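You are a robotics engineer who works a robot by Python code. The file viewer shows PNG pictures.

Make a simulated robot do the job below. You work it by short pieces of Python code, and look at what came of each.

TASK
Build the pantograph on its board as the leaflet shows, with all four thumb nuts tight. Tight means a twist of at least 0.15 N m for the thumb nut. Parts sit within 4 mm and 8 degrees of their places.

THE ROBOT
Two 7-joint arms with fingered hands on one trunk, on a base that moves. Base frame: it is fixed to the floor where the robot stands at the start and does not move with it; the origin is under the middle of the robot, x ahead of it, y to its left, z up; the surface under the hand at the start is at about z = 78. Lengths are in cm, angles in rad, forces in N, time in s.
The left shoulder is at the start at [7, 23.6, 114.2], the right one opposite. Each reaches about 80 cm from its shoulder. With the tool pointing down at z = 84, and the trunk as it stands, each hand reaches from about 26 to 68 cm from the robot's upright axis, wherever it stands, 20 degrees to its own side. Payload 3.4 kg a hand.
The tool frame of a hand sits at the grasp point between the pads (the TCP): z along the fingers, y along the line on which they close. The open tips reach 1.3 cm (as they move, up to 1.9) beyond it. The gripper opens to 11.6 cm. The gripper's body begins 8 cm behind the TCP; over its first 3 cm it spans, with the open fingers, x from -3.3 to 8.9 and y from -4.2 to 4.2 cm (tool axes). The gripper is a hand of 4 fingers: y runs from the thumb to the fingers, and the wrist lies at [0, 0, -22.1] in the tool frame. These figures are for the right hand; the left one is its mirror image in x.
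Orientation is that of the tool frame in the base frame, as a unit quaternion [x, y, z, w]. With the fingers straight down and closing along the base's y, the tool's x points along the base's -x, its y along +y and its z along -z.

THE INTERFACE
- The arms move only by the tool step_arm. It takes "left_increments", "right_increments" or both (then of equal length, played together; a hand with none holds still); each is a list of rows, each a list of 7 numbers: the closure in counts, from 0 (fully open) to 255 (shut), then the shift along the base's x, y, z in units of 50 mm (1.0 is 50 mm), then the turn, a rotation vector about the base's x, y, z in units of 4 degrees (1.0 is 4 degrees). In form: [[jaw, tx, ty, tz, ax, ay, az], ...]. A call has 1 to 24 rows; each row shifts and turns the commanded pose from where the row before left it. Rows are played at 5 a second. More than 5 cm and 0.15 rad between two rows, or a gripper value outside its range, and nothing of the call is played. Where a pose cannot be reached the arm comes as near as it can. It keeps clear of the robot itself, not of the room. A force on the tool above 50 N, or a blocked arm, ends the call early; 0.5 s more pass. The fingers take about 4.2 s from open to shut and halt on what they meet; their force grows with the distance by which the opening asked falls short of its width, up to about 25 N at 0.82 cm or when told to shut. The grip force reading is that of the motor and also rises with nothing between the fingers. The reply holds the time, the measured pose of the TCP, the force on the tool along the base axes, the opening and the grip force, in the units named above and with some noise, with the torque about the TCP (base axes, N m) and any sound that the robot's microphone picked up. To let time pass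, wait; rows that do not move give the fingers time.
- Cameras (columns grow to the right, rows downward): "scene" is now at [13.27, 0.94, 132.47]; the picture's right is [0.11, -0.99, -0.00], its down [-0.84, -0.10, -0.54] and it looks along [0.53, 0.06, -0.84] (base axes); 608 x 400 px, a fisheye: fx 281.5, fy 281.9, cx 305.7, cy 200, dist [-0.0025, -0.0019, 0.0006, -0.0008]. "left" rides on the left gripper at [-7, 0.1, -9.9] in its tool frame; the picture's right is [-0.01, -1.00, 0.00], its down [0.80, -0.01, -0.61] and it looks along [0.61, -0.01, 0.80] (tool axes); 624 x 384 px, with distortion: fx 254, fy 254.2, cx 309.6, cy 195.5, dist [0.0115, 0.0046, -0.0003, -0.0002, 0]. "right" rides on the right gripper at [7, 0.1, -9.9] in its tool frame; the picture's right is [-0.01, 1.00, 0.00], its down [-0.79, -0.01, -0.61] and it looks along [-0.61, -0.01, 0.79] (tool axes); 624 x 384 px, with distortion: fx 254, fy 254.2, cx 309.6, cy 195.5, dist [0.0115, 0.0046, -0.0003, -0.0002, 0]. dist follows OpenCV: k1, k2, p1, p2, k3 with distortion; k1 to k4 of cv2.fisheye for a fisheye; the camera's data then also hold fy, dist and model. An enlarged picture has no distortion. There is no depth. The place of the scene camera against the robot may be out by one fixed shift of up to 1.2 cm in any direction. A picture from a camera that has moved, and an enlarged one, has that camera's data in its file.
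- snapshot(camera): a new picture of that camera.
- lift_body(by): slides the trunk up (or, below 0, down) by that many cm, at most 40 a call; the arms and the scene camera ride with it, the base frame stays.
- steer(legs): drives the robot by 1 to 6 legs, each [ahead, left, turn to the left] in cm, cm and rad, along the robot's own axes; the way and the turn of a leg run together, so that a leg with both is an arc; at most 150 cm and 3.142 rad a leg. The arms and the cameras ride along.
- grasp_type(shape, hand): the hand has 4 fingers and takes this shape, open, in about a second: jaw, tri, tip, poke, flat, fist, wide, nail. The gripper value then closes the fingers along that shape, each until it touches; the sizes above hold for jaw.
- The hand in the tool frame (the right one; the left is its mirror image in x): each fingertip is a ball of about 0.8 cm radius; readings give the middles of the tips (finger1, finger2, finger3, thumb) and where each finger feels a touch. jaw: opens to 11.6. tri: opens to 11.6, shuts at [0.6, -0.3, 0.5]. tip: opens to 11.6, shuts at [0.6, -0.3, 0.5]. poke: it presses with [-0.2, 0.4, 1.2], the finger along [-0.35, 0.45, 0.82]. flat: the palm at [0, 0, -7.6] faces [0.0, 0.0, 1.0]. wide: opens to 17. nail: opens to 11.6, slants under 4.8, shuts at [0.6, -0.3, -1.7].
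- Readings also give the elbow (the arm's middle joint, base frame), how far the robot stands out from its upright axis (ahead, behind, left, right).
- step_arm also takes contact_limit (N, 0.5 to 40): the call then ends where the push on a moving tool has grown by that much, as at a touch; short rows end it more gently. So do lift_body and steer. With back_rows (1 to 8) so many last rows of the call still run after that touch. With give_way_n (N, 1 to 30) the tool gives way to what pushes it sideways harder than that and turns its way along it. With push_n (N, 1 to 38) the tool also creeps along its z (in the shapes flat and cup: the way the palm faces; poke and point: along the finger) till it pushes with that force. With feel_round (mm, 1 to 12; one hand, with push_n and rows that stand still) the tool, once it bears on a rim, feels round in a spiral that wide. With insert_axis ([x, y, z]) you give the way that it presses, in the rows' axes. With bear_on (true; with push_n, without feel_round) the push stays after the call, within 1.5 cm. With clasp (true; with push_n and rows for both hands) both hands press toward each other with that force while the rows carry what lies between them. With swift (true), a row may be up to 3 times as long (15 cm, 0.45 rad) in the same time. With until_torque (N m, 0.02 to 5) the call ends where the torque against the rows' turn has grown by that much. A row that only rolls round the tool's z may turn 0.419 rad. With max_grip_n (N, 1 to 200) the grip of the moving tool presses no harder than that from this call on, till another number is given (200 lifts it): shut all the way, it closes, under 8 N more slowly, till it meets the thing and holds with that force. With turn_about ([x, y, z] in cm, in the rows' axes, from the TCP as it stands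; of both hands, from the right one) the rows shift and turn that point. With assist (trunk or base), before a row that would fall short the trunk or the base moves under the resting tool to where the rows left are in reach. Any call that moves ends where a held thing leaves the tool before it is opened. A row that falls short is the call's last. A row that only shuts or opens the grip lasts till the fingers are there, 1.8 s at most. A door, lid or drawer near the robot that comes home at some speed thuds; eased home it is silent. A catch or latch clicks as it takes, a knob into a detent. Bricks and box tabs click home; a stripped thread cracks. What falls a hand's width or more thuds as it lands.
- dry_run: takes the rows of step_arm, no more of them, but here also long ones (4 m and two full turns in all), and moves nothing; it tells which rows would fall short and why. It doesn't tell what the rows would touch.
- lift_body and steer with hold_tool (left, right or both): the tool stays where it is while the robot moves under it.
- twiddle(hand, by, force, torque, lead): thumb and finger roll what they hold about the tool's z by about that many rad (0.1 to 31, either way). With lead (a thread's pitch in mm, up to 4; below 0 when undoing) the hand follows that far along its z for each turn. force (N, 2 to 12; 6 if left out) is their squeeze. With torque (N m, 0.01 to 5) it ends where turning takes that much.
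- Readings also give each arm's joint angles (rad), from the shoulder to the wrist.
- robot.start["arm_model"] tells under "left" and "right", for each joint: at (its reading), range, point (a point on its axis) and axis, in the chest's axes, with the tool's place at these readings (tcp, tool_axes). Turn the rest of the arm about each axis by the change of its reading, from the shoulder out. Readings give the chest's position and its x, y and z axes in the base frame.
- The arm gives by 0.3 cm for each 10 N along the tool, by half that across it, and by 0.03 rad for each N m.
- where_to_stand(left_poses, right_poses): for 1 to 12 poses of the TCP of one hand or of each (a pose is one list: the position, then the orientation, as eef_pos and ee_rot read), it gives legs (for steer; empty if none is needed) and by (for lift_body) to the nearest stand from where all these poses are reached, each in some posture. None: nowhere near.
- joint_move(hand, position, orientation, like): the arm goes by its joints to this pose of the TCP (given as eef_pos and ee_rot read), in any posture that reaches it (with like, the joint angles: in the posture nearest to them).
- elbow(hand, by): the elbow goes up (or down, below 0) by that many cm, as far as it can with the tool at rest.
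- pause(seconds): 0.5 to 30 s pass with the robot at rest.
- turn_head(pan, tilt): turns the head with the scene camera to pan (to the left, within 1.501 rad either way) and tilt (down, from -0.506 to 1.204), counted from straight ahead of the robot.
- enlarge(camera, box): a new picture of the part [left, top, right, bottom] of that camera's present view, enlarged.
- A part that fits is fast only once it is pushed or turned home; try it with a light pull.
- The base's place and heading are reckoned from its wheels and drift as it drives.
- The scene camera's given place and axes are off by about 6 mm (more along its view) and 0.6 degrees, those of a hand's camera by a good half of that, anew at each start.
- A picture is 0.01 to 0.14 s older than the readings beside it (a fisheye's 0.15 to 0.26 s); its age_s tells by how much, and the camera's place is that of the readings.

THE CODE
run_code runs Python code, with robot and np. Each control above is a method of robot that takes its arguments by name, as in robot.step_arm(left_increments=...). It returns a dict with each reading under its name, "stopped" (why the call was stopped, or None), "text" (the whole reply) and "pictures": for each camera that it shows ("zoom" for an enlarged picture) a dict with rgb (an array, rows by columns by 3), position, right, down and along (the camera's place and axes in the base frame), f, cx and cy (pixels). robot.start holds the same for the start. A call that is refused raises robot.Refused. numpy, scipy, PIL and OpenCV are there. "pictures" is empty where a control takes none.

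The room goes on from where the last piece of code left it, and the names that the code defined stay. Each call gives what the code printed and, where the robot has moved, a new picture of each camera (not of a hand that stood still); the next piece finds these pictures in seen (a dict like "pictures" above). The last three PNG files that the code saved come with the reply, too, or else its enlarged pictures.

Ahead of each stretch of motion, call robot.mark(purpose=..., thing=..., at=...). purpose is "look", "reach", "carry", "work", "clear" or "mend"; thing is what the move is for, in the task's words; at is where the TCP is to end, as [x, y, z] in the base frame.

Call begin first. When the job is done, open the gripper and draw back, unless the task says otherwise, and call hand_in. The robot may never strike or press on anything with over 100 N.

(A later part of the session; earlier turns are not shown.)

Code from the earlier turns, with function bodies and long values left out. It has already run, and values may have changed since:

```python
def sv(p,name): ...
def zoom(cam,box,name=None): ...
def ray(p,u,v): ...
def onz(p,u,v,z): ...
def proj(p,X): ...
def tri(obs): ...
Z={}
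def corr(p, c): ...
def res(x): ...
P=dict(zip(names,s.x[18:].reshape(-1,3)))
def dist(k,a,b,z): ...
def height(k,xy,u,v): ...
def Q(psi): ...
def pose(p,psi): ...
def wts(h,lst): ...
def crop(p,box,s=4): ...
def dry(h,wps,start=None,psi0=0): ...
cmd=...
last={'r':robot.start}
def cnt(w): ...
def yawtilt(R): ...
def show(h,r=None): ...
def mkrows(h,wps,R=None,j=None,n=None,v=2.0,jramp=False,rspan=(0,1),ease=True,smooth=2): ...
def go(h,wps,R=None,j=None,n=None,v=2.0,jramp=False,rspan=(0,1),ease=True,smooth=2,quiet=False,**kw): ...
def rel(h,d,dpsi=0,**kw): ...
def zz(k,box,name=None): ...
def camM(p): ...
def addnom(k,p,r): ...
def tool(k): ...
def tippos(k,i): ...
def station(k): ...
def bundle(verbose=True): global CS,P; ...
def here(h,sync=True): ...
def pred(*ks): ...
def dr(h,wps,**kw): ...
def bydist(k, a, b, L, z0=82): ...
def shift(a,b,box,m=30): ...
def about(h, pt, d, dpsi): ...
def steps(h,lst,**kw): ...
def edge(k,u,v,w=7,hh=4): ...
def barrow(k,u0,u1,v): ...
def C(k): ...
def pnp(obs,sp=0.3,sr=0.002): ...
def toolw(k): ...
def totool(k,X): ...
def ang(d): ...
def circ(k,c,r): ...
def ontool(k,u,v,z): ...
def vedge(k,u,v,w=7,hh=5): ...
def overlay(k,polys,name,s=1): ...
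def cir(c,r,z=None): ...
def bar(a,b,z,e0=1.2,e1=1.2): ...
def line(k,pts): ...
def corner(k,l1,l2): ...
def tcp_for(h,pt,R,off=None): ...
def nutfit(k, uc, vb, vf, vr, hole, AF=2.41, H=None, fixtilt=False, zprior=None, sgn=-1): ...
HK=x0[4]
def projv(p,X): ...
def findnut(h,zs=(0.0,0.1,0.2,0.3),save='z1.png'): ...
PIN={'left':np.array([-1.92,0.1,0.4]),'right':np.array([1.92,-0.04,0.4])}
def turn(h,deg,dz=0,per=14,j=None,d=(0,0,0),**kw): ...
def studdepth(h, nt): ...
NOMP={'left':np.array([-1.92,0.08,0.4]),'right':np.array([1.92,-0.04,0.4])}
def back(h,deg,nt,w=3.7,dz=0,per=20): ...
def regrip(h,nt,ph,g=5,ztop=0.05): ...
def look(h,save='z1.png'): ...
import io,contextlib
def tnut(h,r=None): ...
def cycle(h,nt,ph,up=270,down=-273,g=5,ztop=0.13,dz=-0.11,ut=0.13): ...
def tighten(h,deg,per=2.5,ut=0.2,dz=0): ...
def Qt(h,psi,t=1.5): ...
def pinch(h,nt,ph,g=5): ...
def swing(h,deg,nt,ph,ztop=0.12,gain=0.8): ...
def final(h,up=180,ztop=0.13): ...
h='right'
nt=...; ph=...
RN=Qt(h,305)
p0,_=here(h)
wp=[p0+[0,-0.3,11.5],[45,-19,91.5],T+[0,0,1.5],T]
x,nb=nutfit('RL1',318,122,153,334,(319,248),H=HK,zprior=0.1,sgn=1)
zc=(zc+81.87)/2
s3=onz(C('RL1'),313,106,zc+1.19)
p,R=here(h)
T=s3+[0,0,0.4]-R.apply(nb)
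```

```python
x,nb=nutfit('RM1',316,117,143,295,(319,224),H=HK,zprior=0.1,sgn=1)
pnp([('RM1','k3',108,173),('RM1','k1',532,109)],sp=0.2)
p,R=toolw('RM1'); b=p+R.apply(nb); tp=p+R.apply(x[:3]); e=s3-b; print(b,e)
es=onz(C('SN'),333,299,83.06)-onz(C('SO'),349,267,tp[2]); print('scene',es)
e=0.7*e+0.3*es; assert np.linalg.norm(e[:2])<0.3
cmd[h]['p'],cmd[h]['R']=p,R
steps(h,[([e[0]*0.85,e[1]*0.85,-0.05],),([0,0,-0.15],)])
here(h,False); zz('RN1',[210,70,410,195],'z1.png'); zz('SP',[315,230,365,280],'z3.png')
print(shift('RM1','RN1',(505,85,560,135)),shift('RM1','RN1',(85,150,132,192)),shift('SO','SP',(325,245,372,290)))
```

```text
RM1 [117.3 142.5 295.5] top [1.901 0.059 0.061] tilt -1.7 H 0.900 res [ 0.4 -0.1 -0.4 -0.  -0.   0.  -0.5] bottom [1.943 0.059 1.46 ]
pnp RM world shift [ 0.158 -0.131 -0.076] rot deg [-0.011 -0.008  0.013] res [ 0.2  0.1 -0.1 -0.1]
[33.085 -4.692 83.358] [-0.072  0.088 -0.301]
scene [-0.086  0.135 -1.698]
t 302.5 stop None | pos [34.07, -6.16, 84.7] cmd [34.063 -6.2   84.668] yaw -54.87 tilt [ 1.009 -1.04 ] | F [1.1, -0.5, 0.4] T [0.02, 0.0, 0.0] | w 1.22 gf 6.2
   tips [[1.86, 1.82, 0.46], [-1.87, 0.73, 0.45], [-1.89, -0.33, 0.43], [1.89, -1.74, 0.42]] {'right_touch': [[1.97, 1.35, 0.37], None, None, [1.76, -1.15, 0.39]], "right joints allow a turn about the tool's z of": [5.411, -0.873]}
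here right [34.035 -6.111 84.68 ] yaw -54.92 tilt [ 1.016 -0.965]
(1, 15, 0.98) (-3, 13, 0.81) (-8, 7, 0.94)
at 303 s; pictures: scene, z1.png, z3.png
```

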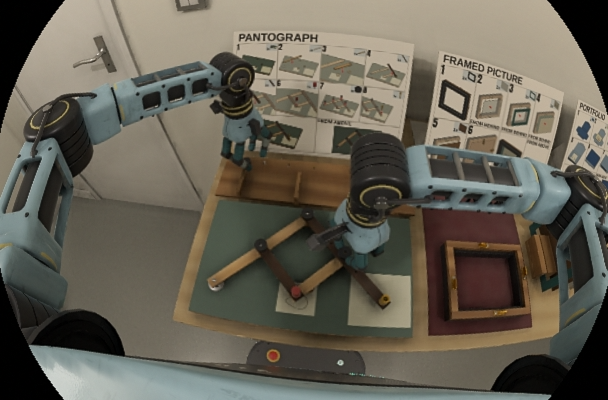

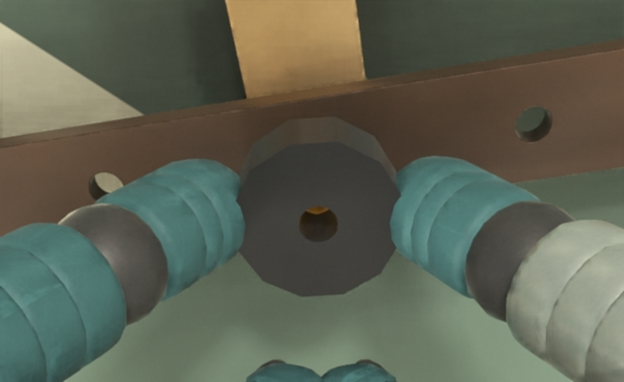

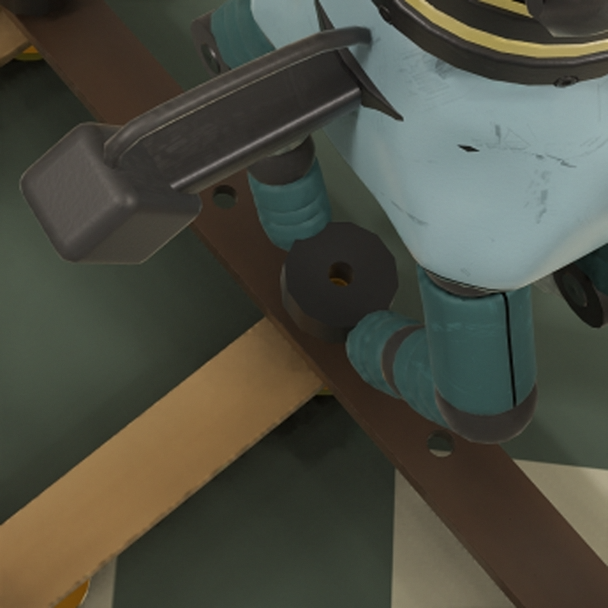

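```python
pnp([('RN1','k3',105,187.5),('RN1','k1',533,124)],sp=0.2)
p,R=toolw('RN1'); b=p+R.apply(nb); e=s3-b; print(e)
assert np.linalg.norm(e[:2])<0.13
cmd[h]['p'],cmd[h]['R']=p,R
steps(h,[([e[0]*0.7,e[1]*0.7,-0.05],)]+[([0,0,-0.12],)]*6+[([0,0,-0.08],)]*7+[([0,0,0],)],contact_limit=1.5)
nt,ph=look(h)
```

```text
pnp RN world shift [ 0.028 -0.047 -0.097] rot deg [-0.016  0.015  0.052] res [ 0.2  0.5 -0.2 -0.5]
[-0.01  -0.044 -0.021]
t 305.4 stop stopped in row 12 (right hand): the force on the tool changed by as much as was asked; the commanded pose now lies on the row's line, as far along as the tool got | pos [34.03, -6.23, 83.79] cmd [34.059 -6.188 83.254] yaw -54.93 tilt [ 1.062 -0.939] | F [-0.6, -0.5, 1.5] T [0.06, 0.02, -0.02] | w 1.22 gf 6.4
   tips [[1.86, 1.82, 0.46], [-1.87, 0.73, 0.45], [-1.89, -0.33, 0.43], [1.89, -1.74, 0.42]] {'right_touch': [[1.91, 1.14, 0.49], None, None, [1.79, -1.06, 0.46]], "right joints allow a turn about the tool's z of": [5.411, -0.873], 'stopped in row 12 (right hand)': "the force on the tool changed by as much as was asked; the commanded pose now lies on the row's line, as far along as the tool got"}
here right [33.886 -6.12  83.702] yaw -54.81 tilt [ 1.009 -0.885]
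nut in tool [1.899 0.039 0.014] flat phase -3.3 score 112.2
nut world [32.824 -4.546 83.645] depth 0.55
at 305 s; pictures: scene, right, z1.png
```

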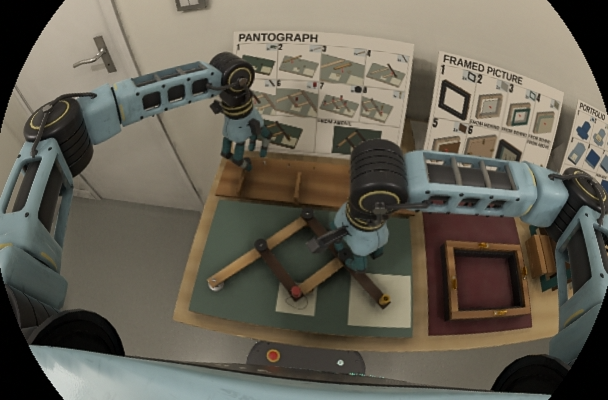

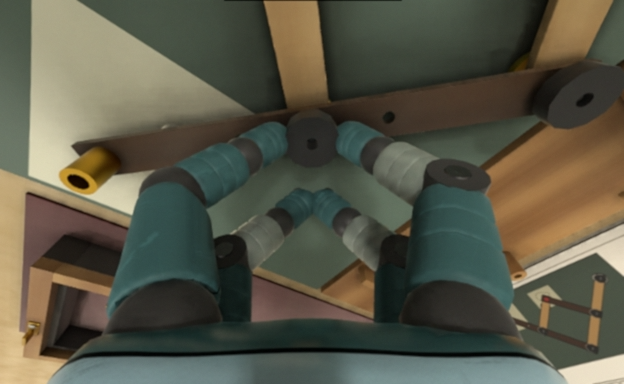

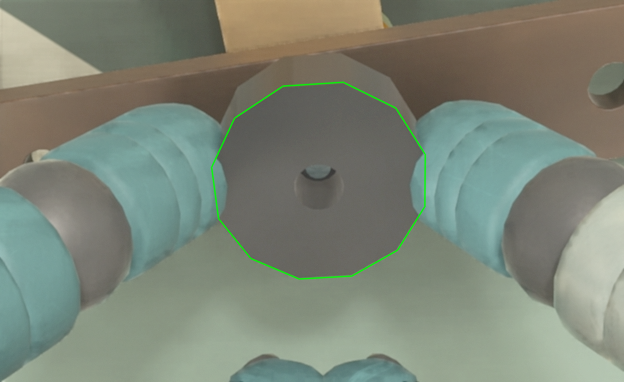

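```python
robot.mark(purpose='work',thing='thumb nut',at=cmd[h]['p'].tolist())
NOMP['right']=np.array([1.9,-0.02,0.4])
PIN[h][:2]=nt[:2]
r=turn(h,-275,dz=-0.07,per=14,until_torque=0.13,swift=True)
nt,ph=look(h)
if not r['stopped']:
    nt,ph,r=cycle(h,nt,ph,g=6,ztop=0.13,dz=-0.09,down=-274)
zz('SQ',[240,200,410,320],'z3.png')
```

```text
t 310.3 stop None | pos [34.67, -3.67, 83.84] cmd [33.886 -6.12  83.702] yaw 30.38 tilt [0.926 0.964] | F [0.8, -1.1, -0.3] T [0.0, -0.01, 0.01] | w 1.22 gf 6.1
   tips [[1.86, 1.82, 0.46], [-1.87, 0.73, 0.45], [-1.89, -0.33, 0.43], [1.87, -1.71, 0.43]] {'right_touch': [[1.88, 1.21, 0.48], None, None, [1.82, -1.11, 0.56]], "right joints allow a turn about the tool's z of": [0.524, -5.585]}
here right [34.521 -3.718 83.856] yaw 30.45 tilt [0.971 0.993]
nut in tool [ 1.902 -0.043  0.071] flat phase -5.9 score 98.8
nut world [32.905 -4.717 83.74 ] depth 0.48
open [ 1.904 -0.101  0.061] -5.6 back [2.067 0.078 0.088] 0.5 pinched [2.059 0.041 0.112] -0.2
t 322.3 stop None | pos [34.65, -3.61, 83.76] cmd [34.029 -6.402 83.907] yaw 31.93 tilt [1.023 1.008] | F [3.4, -1.6, 1.0] T [-0.06, -0.02, 0.1] | w 1.29 gf 5.9
   tips [[1.9, 1.72, 0.39], [-1.89, 0.69, 0.36], [-1.87, -0.62, 0.43], [1.91, -1.69, 0.5]] {'right_touch': [[1.87, 1.19, 0.45], None, None, [1.78, -1.17, 0.5]], "right joints allow a turn about the tool's z of": [0.698, -5.585]}
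twist 0.038
here right [34.61  -3.623 83.809] yaw 32.14 tilt [1.111 1.095]
nut in tool [ 2.068 -0.054  0.059] flat phase -5.8 score 106.3
nut world [32.89  -4.767 83.695] depth 0.42
at 322 s; pictures: scene, right, z2.png, z1.png, z3.png
```

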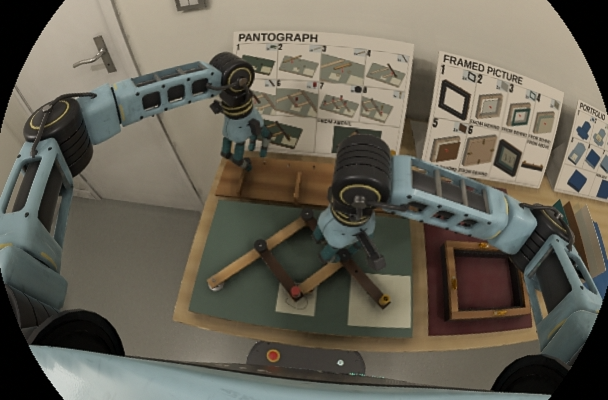

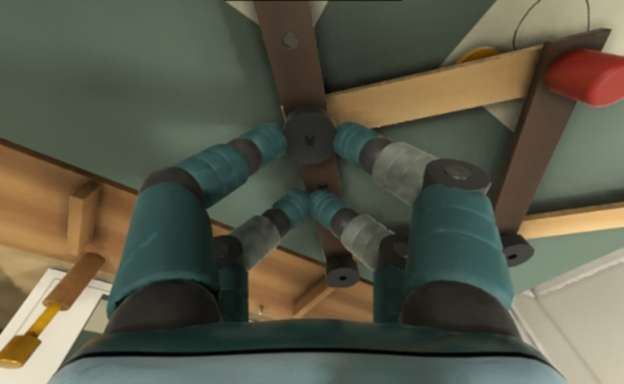

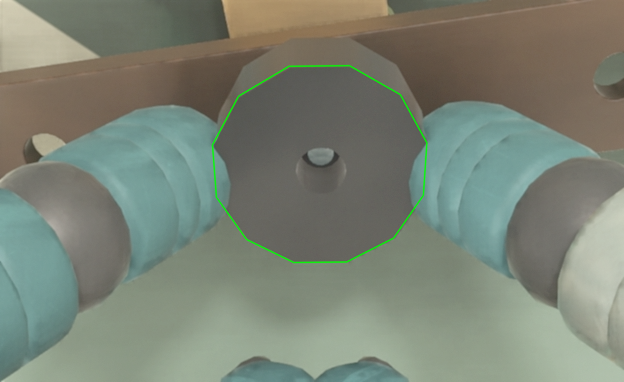

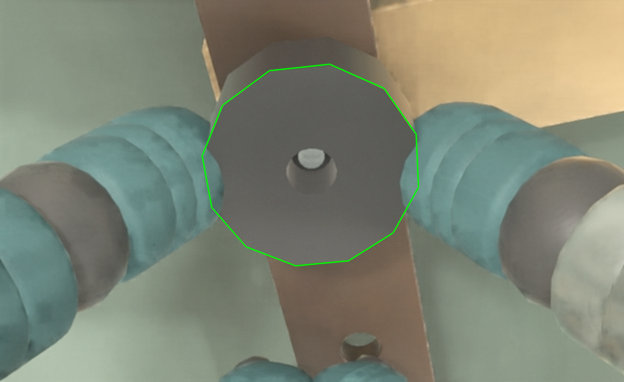

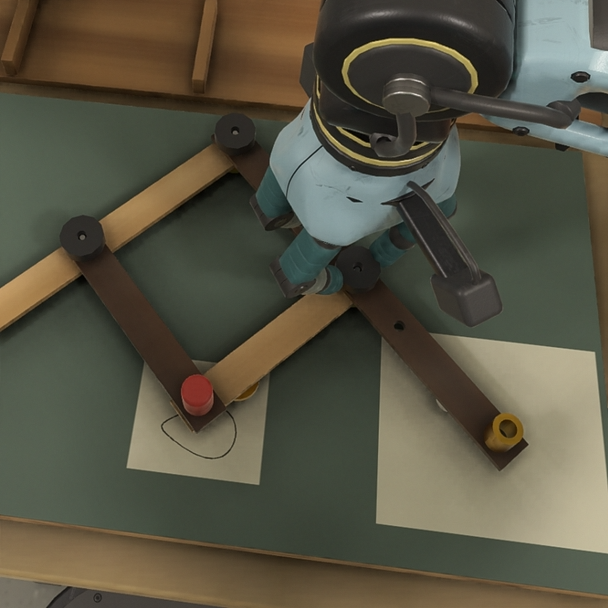

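```python
def cycle(h,nt,ph,up=270,down=-273,g=5,ztop=0.13,dz=-0.11,ut=0.13,d=(0,0,0)):
    with contextlib.redirect_stdout(io.StringIO()):
        steps(h,[([0,0,0],0,cnt(3.7))])
        n0,p0=look(h,None)
        swing(h,up,n0-cmd[h]['R'].inv().apply(np.array(d,float))/0.5,p0,ztop=ztop,gain=0.5)
        n1,p1=look(h,None)
        if np.linalg.norm((n1-NOMP[h])[:2])>0.5: raise Exception('nut off %s'%n1)
        pinch(h,n1,p1,g)
        n2,p2=look(h,'z2.png'); PIN[h][:2]=n2[:2]
        r=turn(h,down,dz=dz,d=d,per=14,until_torque=ut,swift=True)
    print('open',n0,round(p0,1),'back',n1,round(p1,1),'pinched',n2,round(p2,1))
    show(h); print('twist %.3f'%tnut(h))
    nt,ph=look(h); return nt,ph,r
nt,ph,r=cycle(h,nt,ph,g=7,ztop=0.15,dz=-0.09,down=-275,d=(0.06,-0.03,0))
```

```text
open [ 1.977 -0.143  0.081] -4.5 back [ 1.954 -0.058  0.127] -1.7 pinched [1.935 0.047 0.163] -1.8
t 334.6 stop None | pos [34.77, -3.59, 83.83] cmd [34.108 -6.095 83.858] yaw 31.46 tilt [1.169 0.925] | F [0.5, -0.5, 0.4] T [-0.01, -0.01, 0.07] | w 1.39 gf 7.6
   tips [[1.86, 1.77, 0.43], [-1.93, 0.59, 0.41], [-1.85, -0.52, 0.36], [1.76, -1.59, 0.42]] {'right_touch': [[1.86, 1.18, 0.38], None, None, [1.8, -1.1, 0.4]], "right joints allow a turn about the tool's z of": [0.698, -5.585]}
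twist 0.057
here right [34.772 -3.603 83.669] yaw 31.69 tilt [1.073 1.014]
nut in tool [1.963 0.038 0.133] flat phase -6.3 score 95.9
nut world [33.085 -4.6   83.487] depth 0.35
at 335 s; pictures: scene, z2.png, z1.png
```

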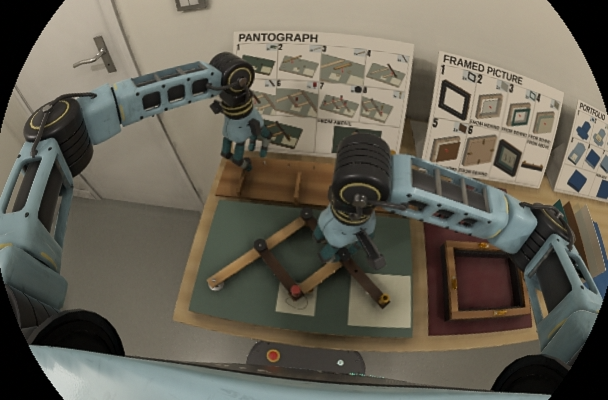

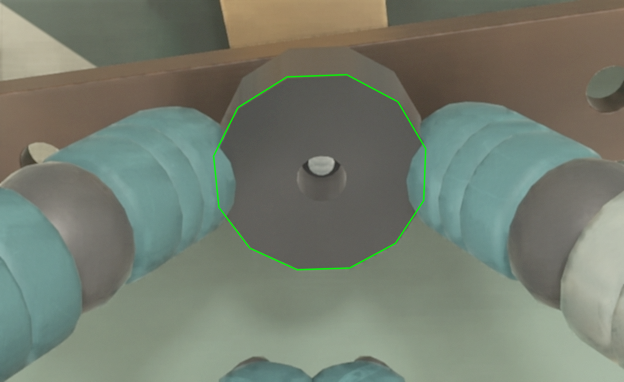

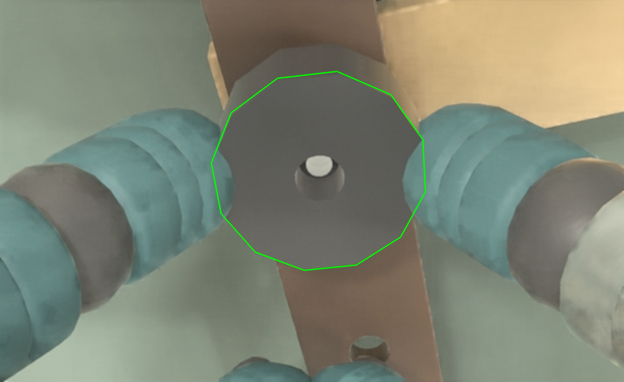

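```python
nt,ph,r=cycle(h,nt,ph,g=8,ztop=0.15,dz=-0.08,down=-275,d=(0.04,-0.03,0))
zz('SQ',[240,200,410,320],'z3.png')
```

```text
open [ 1.989 -0.023  0.217] -6.4 back [1.951 0.027 0.114] 0.8 pinched [1.921 0.046 0.148] -0.6
t 347.3 stop None | pos [34.85, -3.54, 83.82] cmd [34.088 -5.979 83.692] yaw 33.13 tilt [1.012 1.019] | F [0.2, -2.2, 1.5] T [-0.05, 0.04, 0.06] | w 1.33 gf 8.4
   tips [[1.88, 1.78, 0.52], [-1.97, 0.43, 0.35], [-1.89, -0.72, 0.4], [1.88, -1.73, 0.44]] {'right_touch': [[1.88, 1.14, 0.39], None, None, [1.81, -1.08, 0.46]], "right joints allow a turn about the tool's z of": [0.698, -5.585]}
twist 0.022
here right [34.676 -3.574 83.665] yaw 33.15 tilt [0.995 1.061]
nut in tool [ 1.943 -0.003  0.16 ] flat phase -4.1 score 101.3
nut world [33.054 -4.636 83.457] depth 0.29
at 347 s; pictures: scene, z2.png, z1.png, z3.png
```

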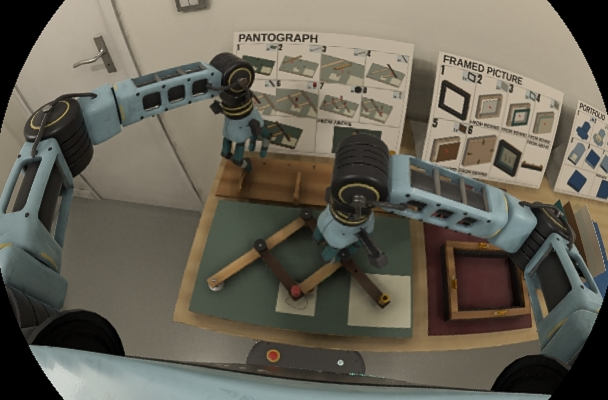

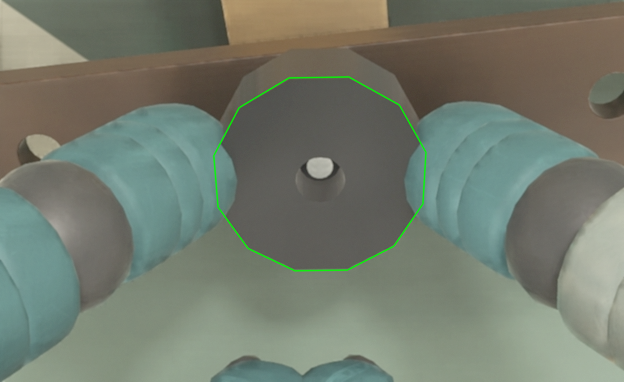

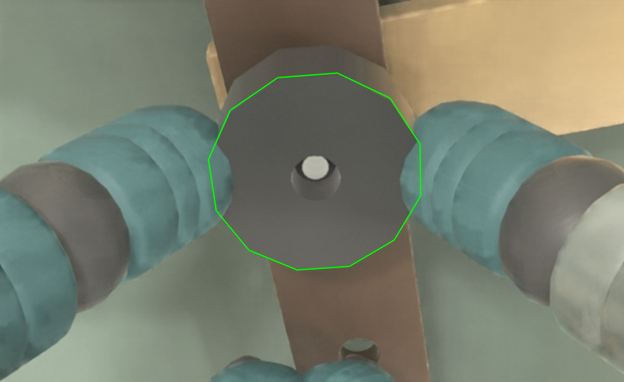

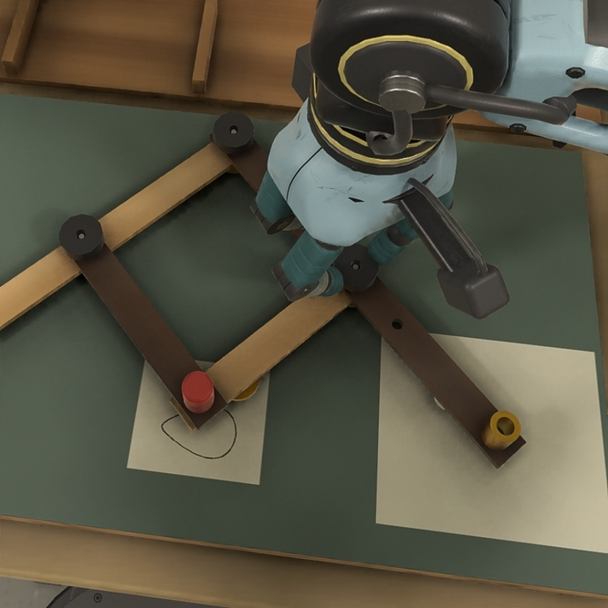

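```python
nt,ph,r=final(h,up=180,ztop=0.14)
```

```text
t 348.6 stop None | pos [34.71, -3.42, 83.82] cmd [34.676 -3.574 83.665] yaw 33.13 tilt [1.012 1.019] | F [0.7, -0.9, -0.9] T [0.0, 0.02, -0.04] | w 3.72 gf 0.0
   tips [[1.88, 2.67, 0.45], [-1.95, 2.6, 0.37], [-1.89, -2.65, 0.54], [1.8, -2.6, 0.42]] {'left_mean force': [0.06, 0.21, -0.06], 'right_mean force': [-0.39, -0.44, -0.16], "right joints allow a turn about the tool's z of": [0.698, -5.585]}
here right [34.658 -3.582 83.869] yaw 33.18 tilt [0.907 1.109]
nut in tool [ 2.002 -0.038  0.251] flat phase -4.0 score 102.6
nut world [33.008 -4.704 83.57 ] depth 0.29
t 351.5 stop None | pos [31.45, -5.75, 83.75] cmd [34.658 -3.582 83.869] yaw -142.66 tilt [-1.265 -0.911] | F [-1.4, -0.5, -0.1] T [-0.01, -0.01, 0.0] | w 3.72 gf 0.1
   tips [[1.88, 2.67, 0.45], [-1.95, 2.6, 0.37], [-1.89, -2.65, 0.54], [1.8, -2.6, 0.42]] {"right joints allow a turn about the tool's z of": [3.665, -2.443]}
here right [31.524 -5.727 83.558] yaw -142.68 tilt [-1.278 -0.951]
nut in tool [ 2.039 -0.108  0.147] flat phase -1.1 score 113.2
nut world [33.076 -4.407 83.354] depth 0.28
t 353.8 stop None | pos [31.46, -5.74, 83.72] cmd [31.524 -5.727 83.558] yaw -142.91 tilt [-1.339 -1.053] | F [1.5, -0.1, 0.4] T [-0.04, -0.01, -0.08] | w 1.46 gf 23.1
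   tips [[1.96, 1.65, 0.4], [-1.89, 0.57, 0.39], [-1.84, -0.35, 0.39], [1.83, -1.68, 0.3]] {'left_mean force': [0.01, -0.03, 0.02], 'right_mean force': [0.04, -0.2, 0.14], 'right_touch': [[1.89, 1.11, 0.39], None, None, [1.81, -1.19, 0.32]], "right joints allow a turn about the tool's z of": [3.665, -2.443]}
here right [31.532 -5.716 83.531] yaw -142.90 tilt [-1.256 -1.013]
nut in tool [ 2.014 -0.119  0.076] flat phase -0.4 score 123.4
nut world [33.064 -4.408 83.398] depth 0.28
t 359.6 stop stopped in row 21 (right hand): the torque grew by the amount asked; the commanded pose is now the measured one | pos [31.99, -2.77, 83.56] cmd [31.532 -5.716 83.531] yaw 118.75 tilt [-1.363  1.073] | F [0.4, -2.6, 0.0] T [0.0, 0.02, 0.17] | w 1.47 gf 22.8
   tips [[1.96, 1.65, 0.4], [-1.89, 0.57, 0.39], [-1.84, -0.35, 0.39], [1.78, -1.66, 0.35]] {'right_touch': [[1.8, 1.11, 0.46], None, None, [1.81, -1.23, 0.28]], "right joints allow a turn about the tool's z of": [2.094, -4.189], 'stopped in row 21 (right hand)': 'the torque grew by the amount asked; the commanded pose is now the measured one'}
twist 0.191
here right [32.096 -2.775 83.569] yaw 118.87 tilt [-1.234  0.972]
nut in tool [ 2.061 -0.117  0.042] flat phase -11.1 score 146.1
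nut world [33.192 -4.523 83.475] depth 0.28
at 360 s; pictures: scene, right, z2.png, z1.png
```

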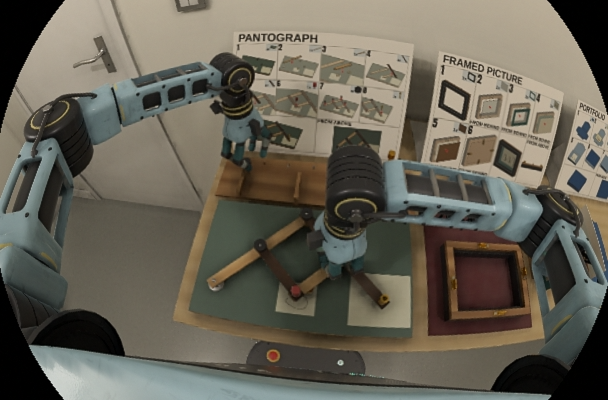

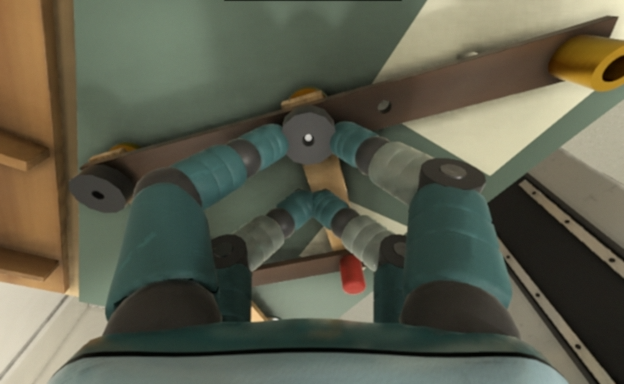

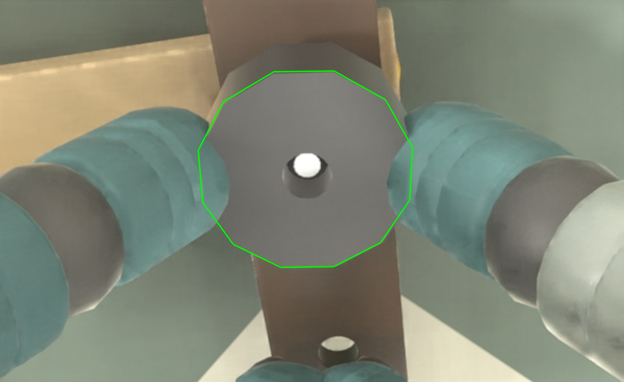

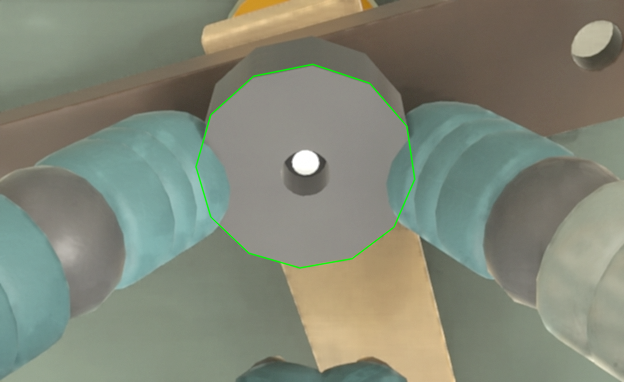

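```python
PIN[h][:2]=nt[:2]
r=tighten(h,24,per=2.5,ut=0.12)
nt,ph=look(h)
```

```text
t 364.1 stop stopped in row 11 (right hand): the torque grew by the amount asked; the commanded pose is now the measured one | pos [32.79, -2.58, 83.61] cmd [32.096 -2.775 83.569] yaw 95.83 tilt [-0.875  1.254] | F [-1.4, -1.2, 0.6] T [0.01, 0.02, 0.3] | w 1.41 gf 23.2
   tips [[1.89, 1.51, 0.38], [-1.89, 0.57, 0.39], [-1.84, -0.35, 0.39], [1.77, -1.82, 0.44]] {'right_touch': [[1.83, 1.05, 0.37], None, None, [1.92, -1.3, 0.42]], "right joints allow a turn about the tool's z of": [1.745, -4.538], 'stopped in row 11 (right hand)': 'the torque grew by the amount asked; the commanded pose is now the measured one'}
twist 0.332
here right [32.744 -2.57  83.542] yaw 95.87 tilt [-0.863  1.147]
nut in tool [ 2.04  -0.191  0.098] flat phase 12.9 score 132.4
nut world [33.141 -4.578 83.397] depth 0.27
at 364 s; pictures: scene, right, z1.png
```

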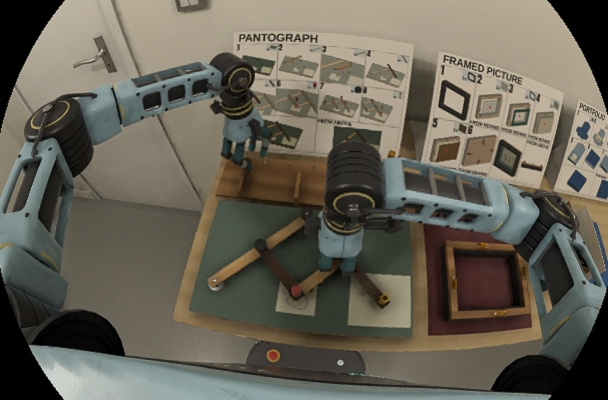

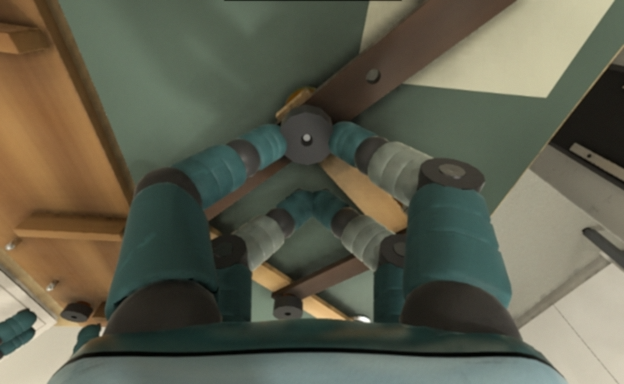

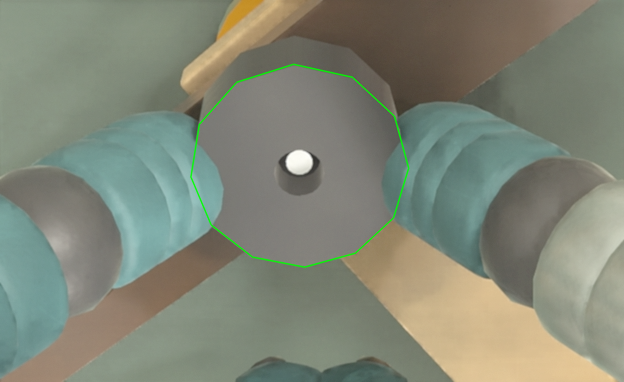

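```python
h='right'
robot.mark(purpose='clear',thing='thumb nut',at=[44,-10,86.5])
steps(h,[([0,0,0],0,cnt(3.4))])
p0,_=here(h)
go(h,[p0+[0,0,3.5],[44,-10,86.5]],R=Q(75),rspan=(0.2,1),n=10)
zz('SR',[200,200,410,320],'z2.png')
h='left'
here(h); zz('LF1',[240,70,380,160]); 
z=bydist('LE1',(277,128),(379,128),2.495); nn=onz(C('LE1'),328,130,80.1); print(z,nn,totool('LE1',nn))
print('rail corners in tool',[totool('LE1',onz(C('LE1'),u,v,80.6)) for u,v in[(251,186),(266,202)]])
sv(Z['LF1'],'z1.png')
```

```text
t 365.4 stop None | pos [32.81, -2.55, 83.57] cmd [32.744 -2.57  83.542] yaw 95.35 tilt [-0.708  1.265] | F [0.1, 0.2, 1.3] T [0.01, -0.01, 0.0] | w 3.51 gf 0.1
   tips [[1.89, 2.48, 0.49], [-1.94, 2.52, 0.41], [-1.99, -2.5, 0.37], [1.76, -2.52, 0.38]] {'left_mean force': [0.15, 0.05, 0.02], 'right_mean force': [-0.44, -0.19, 0.27], "right joints allow a turn about the tool's z of": [1.745, -4.538]}
here right [32.742 -2.606 83.534] yaw 95.32 tilt [-0.979  1.314]
t 367.9 stop None | pos [44.27, -9.9, 86.62] cmd [ 44.  -10.   86.5] yaw 75.05 tilt [0.091 0.07 ] | F [0.2, 0.1, 0.1] T [0.01, 0.0, -0.01] | w 3.45 gf 0.1
   tips [[1.89, 2.48, 0.49], [-1.94, 2.52, 0.41], [-1.99, -2.5, 0.37], [1.9, -2.48, 0.37]] {"right joints allow a turn about the tool's z of": [1.745, -4.363]}
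here left [54.537 17.915 83.156] yaw 60.06 tilt [-0.966 -0.991]
79.90248525020226 [55.393 19.554 80.1  ] [-1.974  0.133  2.919]
rail corners in tool [array([-0.697,  2.04 ,  2.459]), array([-0.249,  1.697,  2.468])]
at 368 s; pictures: scene, right, z2.png, z1.png
```

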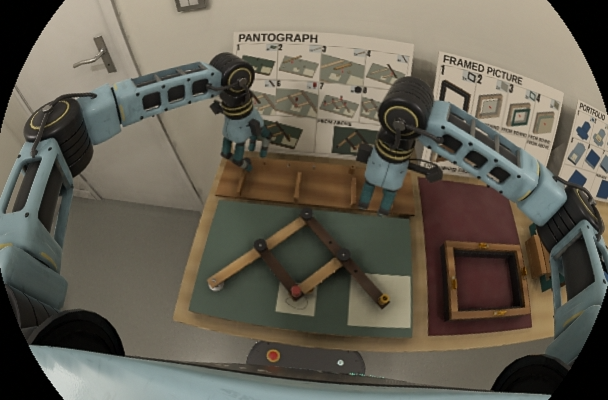

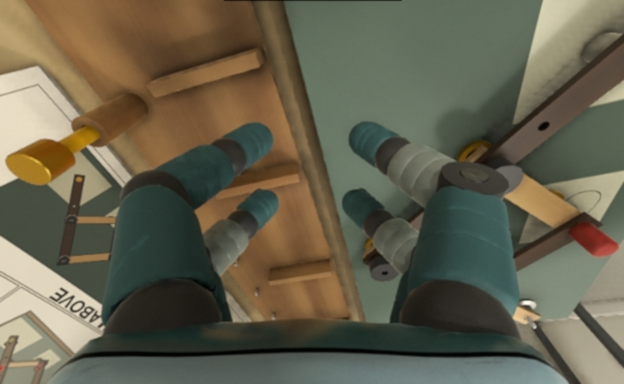

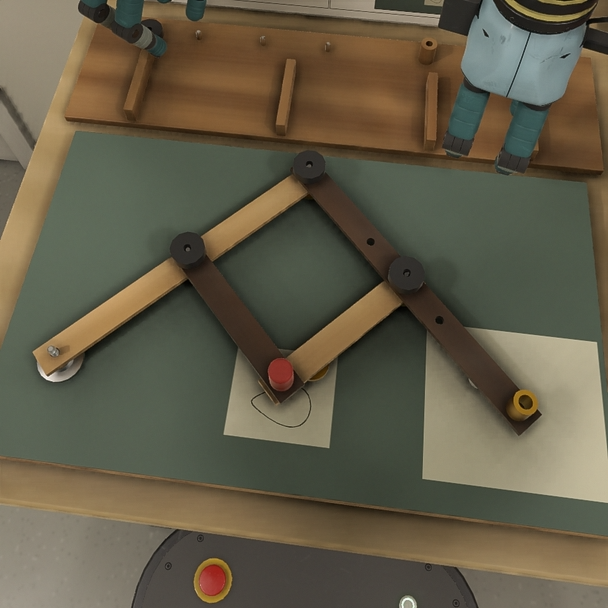

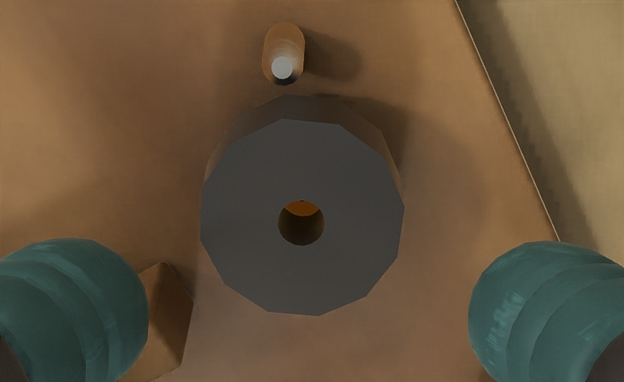

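```python
nn=onz(C('LF1'),301.5,222.5,80.15); print(nn,bydist('LF1',(200,220),(405,212),2.46))
T=tcp_for(h,nn,cmd[h]['R'],off=[-1.92,0.08,0.12])
robot.mark(purpose='reach',thing='thumb nut',at=T.tolist())
go(h,[T+[0,0,1.9],T],n=7,contact_limit=2.5)
nt,ph=look(h)
```

```text
[55.319 19.582 80.15 ] 80.24586647760967
t 369.7 stop stopped in row 7 (left hand): the force on the tool changed by as much as was asked; the commanded pose now lies on the row's line, as far along as the tool got | pos [54.54, 17.69, 81.25] cmd [54.54 17.69 81.25] yaw 60.10 tilt [-0.845 -1.283] | F [0.5, 1.1, 1.3] T [-0.04, -0.06, 0.02] | w 3.21 gf 0.1
   tips [[-1.93, 2.5, 0.53], [1.98, 2.4, 0.48], [1.9, -2.39, 0.51], [-1.92, -2.4, 0.47]] {'left_touch': [None, None, [1.49, -2.58, 1.41], None], "left joints allow a turn about the tool's z of": [3.142, -2.793], 'stopped in row 7 (left hand)': "the force on the tool changed by as much as was asked; the commanded pose now lies on the row's line, as far along as the tool got"}
here left [54.443 17.863 81.091] yaw 60.08 tilt [-0.829 -1.112]
nut in tool [-2.522  0.181  0.018] flat phase -2.4 score 68.9
nut world [55.543 20.138 81.013] depth 0.36
at 370 s; pictures: scene, left, z1.png
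```

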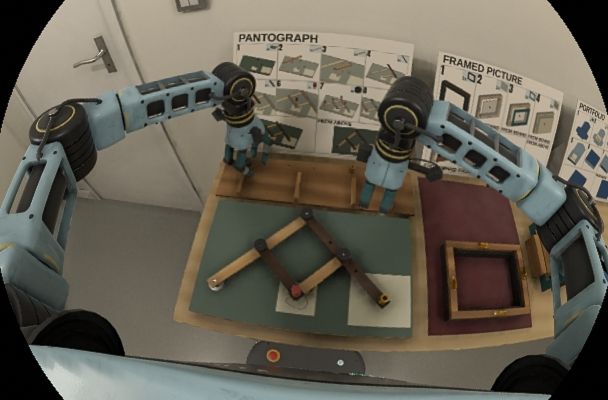

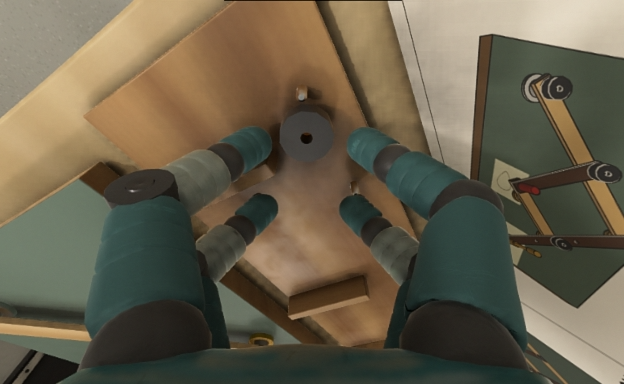

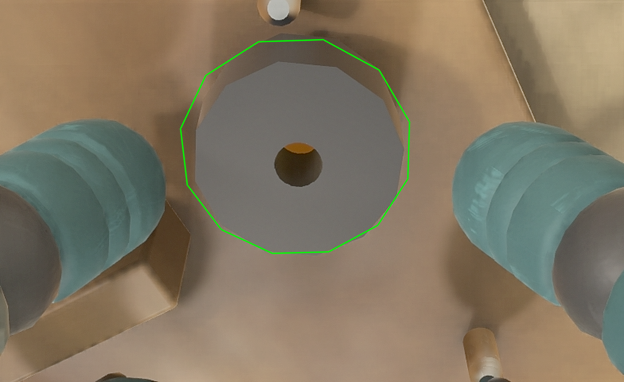

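```python
import inspect
def ltool(k):
    p,R=tool(k); y=R.apply([0,1,0]); Rl=Q(ang(y)-90); pv=np.array([-1.9 if k[0]=='L' else 1.9,0,0.4]); return p+R.apply(pv)-Rl.apply(pv),Rl
_findnut,_studdepth,_tool=findnut,studdepth,tool
def with_level(f,*a,**kw):
    global tool
    def lt(k):
        p,R=_tool(k); y=R.apply([0,1,0]); Rl=Q(ang(y)-90); pv=np.array([-1.9 if k[0]=='L' else 1.9,0,0.4]); return p+R.apply(pv)-Rl.apply(pv),Rl
    tool=lt
    try: return f(*a,**kw)
    finally: tool=_tool
def lookl(h,save='z1.png'):
    here(h); nt,ph=with_level(_findnut,h,save=save); p,R=ltool(h[0].upper()+'_nut'); print('nut world',p+R.apply(nt),'depth %.2f'%with_level(_studdepth,h,nt)); return nt,ph
z=bydist('L_nut',(195,160),(402,152),2.46); nn=onz(C('L_nut'),298,164.5,80.15); print(z,nn)
p,R=here(h)
RN=Qt(h,59,19); T=nn+[0,0,-0.3]-RN.apply([-1.9,0.08,0.45]); print(T,T+RN.apply([1.49,-2.58,1.41]),p+R.apply([1.49,-2.58,1.41]),T+RN.apply([-2.3,-2.58,1.41]))
robot.mark(purpose='mend',thing='thumb nut',at=T.tolist())
print(dr(h,[p+[0,0,0.3],T+[0,0,0.15]],R=RN,n=6))
go(h,[p+[0,0,0.3],T+[0,0,0.1]],R=RN,n=7,contact_limit=3)
nt,ph=lookl(h)
zz('SS',[225,130,285,190],'z2.png')
```

```text
79.99431020714134 [55.278 19.656 80.15 ]
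here left [54.443 17.863 81.091] yaw 60.08 tilt [-0.829 -1.112]
[54.496 18.201 80.894] [55.746 15.271 80.046] [55.915 15.257 79.71 ] [57.591 18.343 78.812]
every row is in reach
left fingertips at the last pose, as now bent (base frame): [[53.3, 20.7, 80.0], [51.5, 17.5, 81.2], [55.6, 15.1, 81.2], [57.5, 18.2, 80.0]]
t 372.3 stop None | pos [54.54, 17.97, 81.11] cmd [54.496 18.201 80.994] yaw 59.13 tilt [ -9.383 -15.983] | F [0.5, 0.1, -0.2] T [-0.02, 0.02, -0.03] | w 3.29 gf 0.1
   tips [[-1.93, 2.5, 0.53], [1.98, 2.4, 0.48], [1.95, -2.47, 0.48], [-1.92, -2.4, 0.47]] {"left joints allow a turn about the tool's z of": [2.793, -3.142]}
here left [54.47  18.224 81.208] yaw 59.03 tilt [ -9.538 -15.961]
nut in tool [-1.926  0.058  0.285] flat phase 2.9 score 118.1
nut world [55.292 19.706 80.328] depth 0.44
at 372 s; pictures: scene, left, z1.png, z2.png
```

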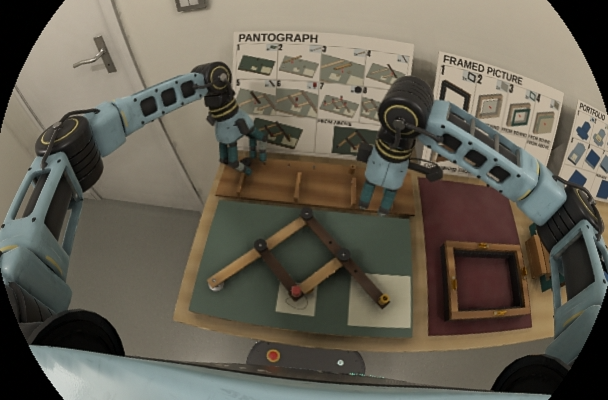

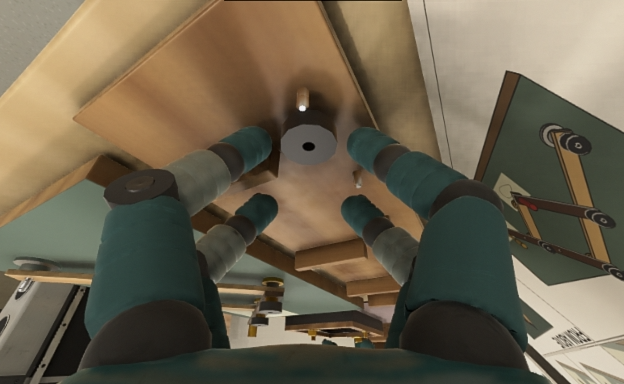

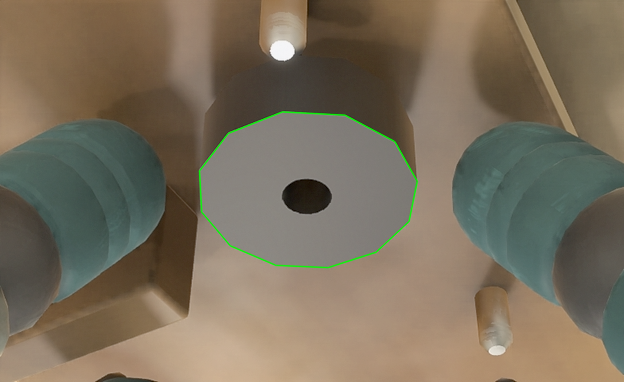

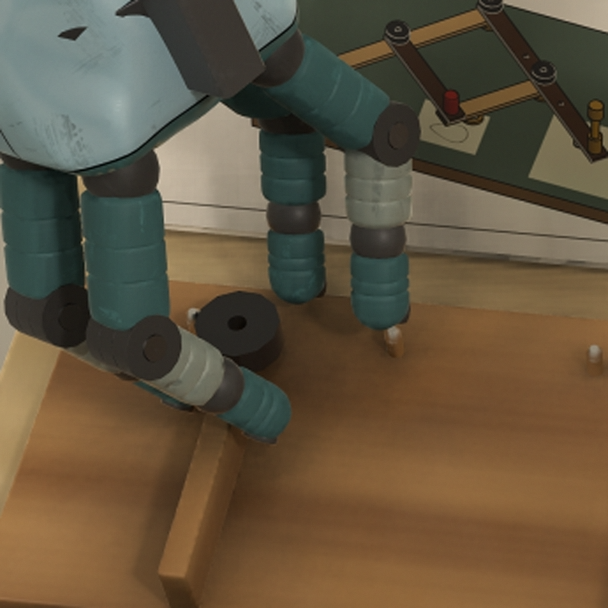

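```python
robot.mark(purpose='reach',thing='thumb nut',at=T.tolist())
steps(h,[([0,0,-0.17],)],contact_limit=3)
nt,ph=lookl(h,'z2.png')
if nt[2]<0.22 and abs(nt[0]+1.9)<0.13:
    steps(h,[([0,0,0],0,255),([0,0,0],),([0,0,0],),([0,0,0],)],max_grip_n=6)
    nt,ph=lookl(h)
```

```text
t 372.9 stop None | pos [54.65, 18.03, 80.93] cmd [54.47  18.224 81.038] yaw 59.15 tilt [ -9.574 -16.086] | F [-0.8, 0.0, 0.7] T [-0.04, 0.02, -0.01] | w 3.29 gf 0.0
   tips [[-1.93, 2.5, 0.53], [1.98, 2.4, 0.48], [1.95, -2.47, 0.48], [-1.92, -2.4, 0.47]] {"left joints allow a turn about the tool's z of": [2.793, -3.142]}
here left [54.6   18.024 80.934] yaw 59.21 tilt [ -9.6  -16.03]
nut in tool [-1.943  0.076  0.15 ] flat phase 4.0 score 117.9
nut world [55.409 19.531 80.186] depth 0.43
t 375.4 stop None | pos [54.65, 18.03, 80.89] cmd [54.6   18.024 80.934] yaw 59.16 tilt [ -9.536 -15.939] | F [-0.1, 0.9, 0.9] T [0.0, 0.01, 0.01] | w 1.3 gf 3.0
   tips [[-1.87, 2.11, 0.42], [1.91, 0.53, 0.35], [1.94, -0.79, 0.37], [-1.88, -1.74, 0.41]] {'left_mean force': [0.25, -0.24, 0.75], 'left_touch': [[-1.95, 1.34, 0.42], None, None, [-1.97, -1.19, 0.65]], 'right_mean force': [0.06, 0.0, -0.18], "left joints allow a turn about the tool's z of": [2.793, -3.142]}
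here left [54.603 18.025 80.9  ] yaw 59.20 tilt [ -9.574 -16.023]
nut in tool [-2.026  0.229  0.043] flat phase 6.1 score 125.5
nut world [55.324 19.682 80.26 ] depth 0.43
at 375 s; pictures: scene, left, z2.png, z1.png
```

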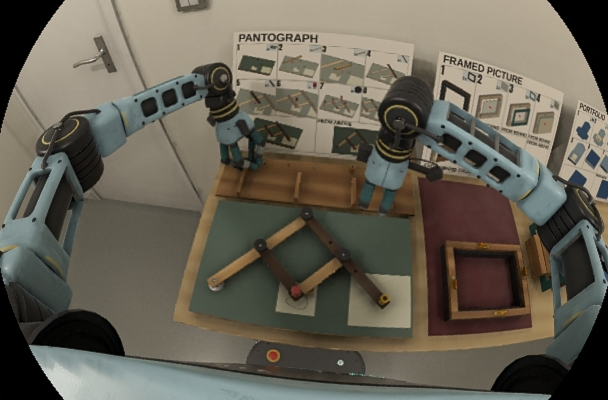

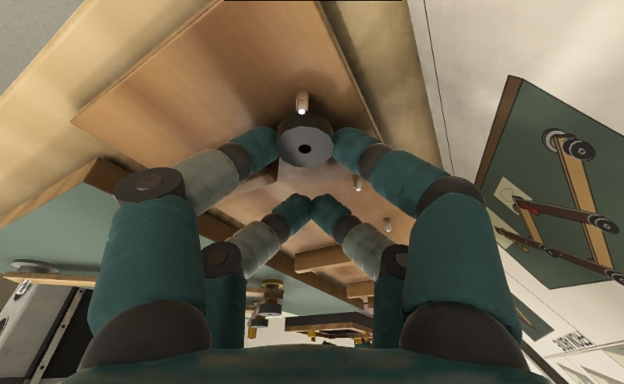

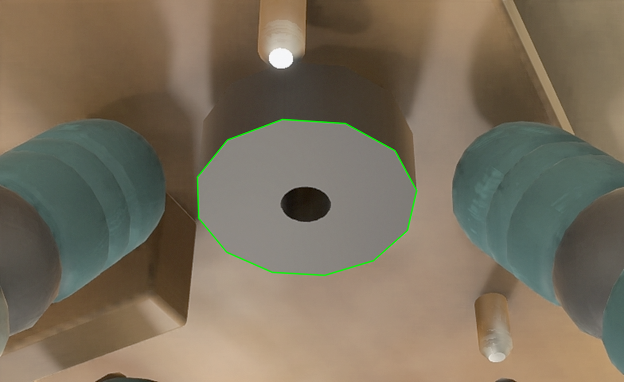

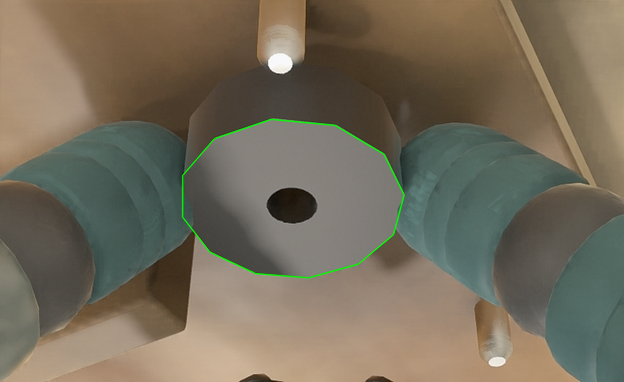

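```python
r=steps(h,[([0,0,0],),([0,0,0],),([0,0,0],)])
assert r['left_grasp_force']>4.5
nt,ph=lookl(h,'z2.png')
robot.mark(purpose='carry',thing='thumb nut',at=[24.6,17.5,84.2])
r=robot.lift_body(by=12); last['r']=r; show('left'); show('right'); print(r['chest position'])
nt,ph=lookl(h)
RN=Qt(h,75,18.7); T=P['Pt']+[0,0,2.6+1.1]-RN.apply([-2.0,0.2,0.4]); print(T)
p0=cmd[h]['p']
print(dr(h,[[32,17.5,92],T],R=RN,n=16))
```

```text
t 376.1 stop None | pos [54.66, 18.03, 80.89] cmd [54.603 18.025 80.9  ] yaw 59.16 tilt [ -9.536 -15.939] | F [-0.1, -0.6, 0.8] T [-0.01, 0.0, -0.01] | w 1.3 gf 3.5
   tips [[-1.87, 2.11, 0.42], [1.91, 0.53, 0.35], [1.94, -0.79, 0.37], [-1.88, -1.74, 0.41]] {'left_mean force': [-0.15, 0.26, 0.55], 'left_touch': [[-2.04, 1.37, 0.42], None, None, [-1.97, -1.19, 0.65]], 'right_mean force': [0.22, -0.03, -0.01], "left joints allow a turn about the tool's z of": [2.793, -3.142]}
Traceback (most recent call last):
  File "code136", line 3, in <module>
    assert r['left_grasp_force']>4.5
           ^^^^^^^^^^^^^^^^^^^^^^^^^
AssertionError
at 376 s; pictures: scene
```

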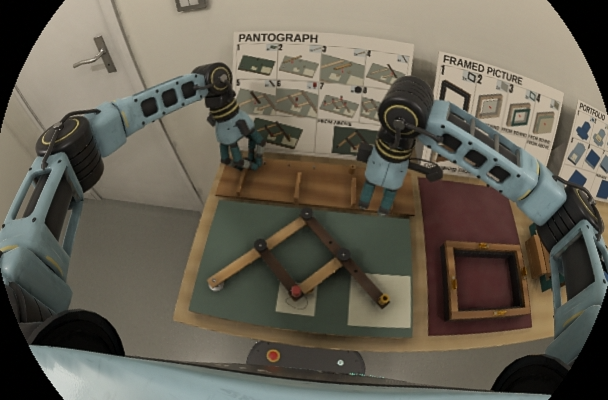

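```python
robot.mark(purpose='carry',thing='thumb nut',at=[24.6,17.5,84.2])
r=steps(h,[([0,0,0.3],),([0,0,0.4],),([0,0,0.3],)],max_grip_n=7)
nt,ph=lookl(h)
```

```text
t 377.2 stop None | pos [54.51, 17.98, 81.85] cmd [54.603 18.025 81.9  ] yaw 59.16 tilt [ -9.536 -15.939] | F [-0.1, -0.7, 0.0] T [-0.02, -0.03, -0.01] | w 1.33 gf 3.5
   tips [[-1.87, 2.11, 0.42], [1.91, 0.53, 0.35], [1.94, -0.79, 0.37], [-1.87, -1.73, 0.51]] {'left_touch': [[-1.95, 1.35, 0.4], None, None, [-1.89, -1.08, 0.36]], "left joints allow a turn about the tool's z of": [2.793, -3.142]}
here left [54.591 18.119 81.8  ] yaw 59.19 tilt [ -9.514 -15.993]
nut in tool [-2.028  0.21   0.05 ] flat phase 6.5 score 147.5
nut world [55.33  19.768 81.155] depth 0.43
at 377 s; pictures: scene, left, z1.png
```

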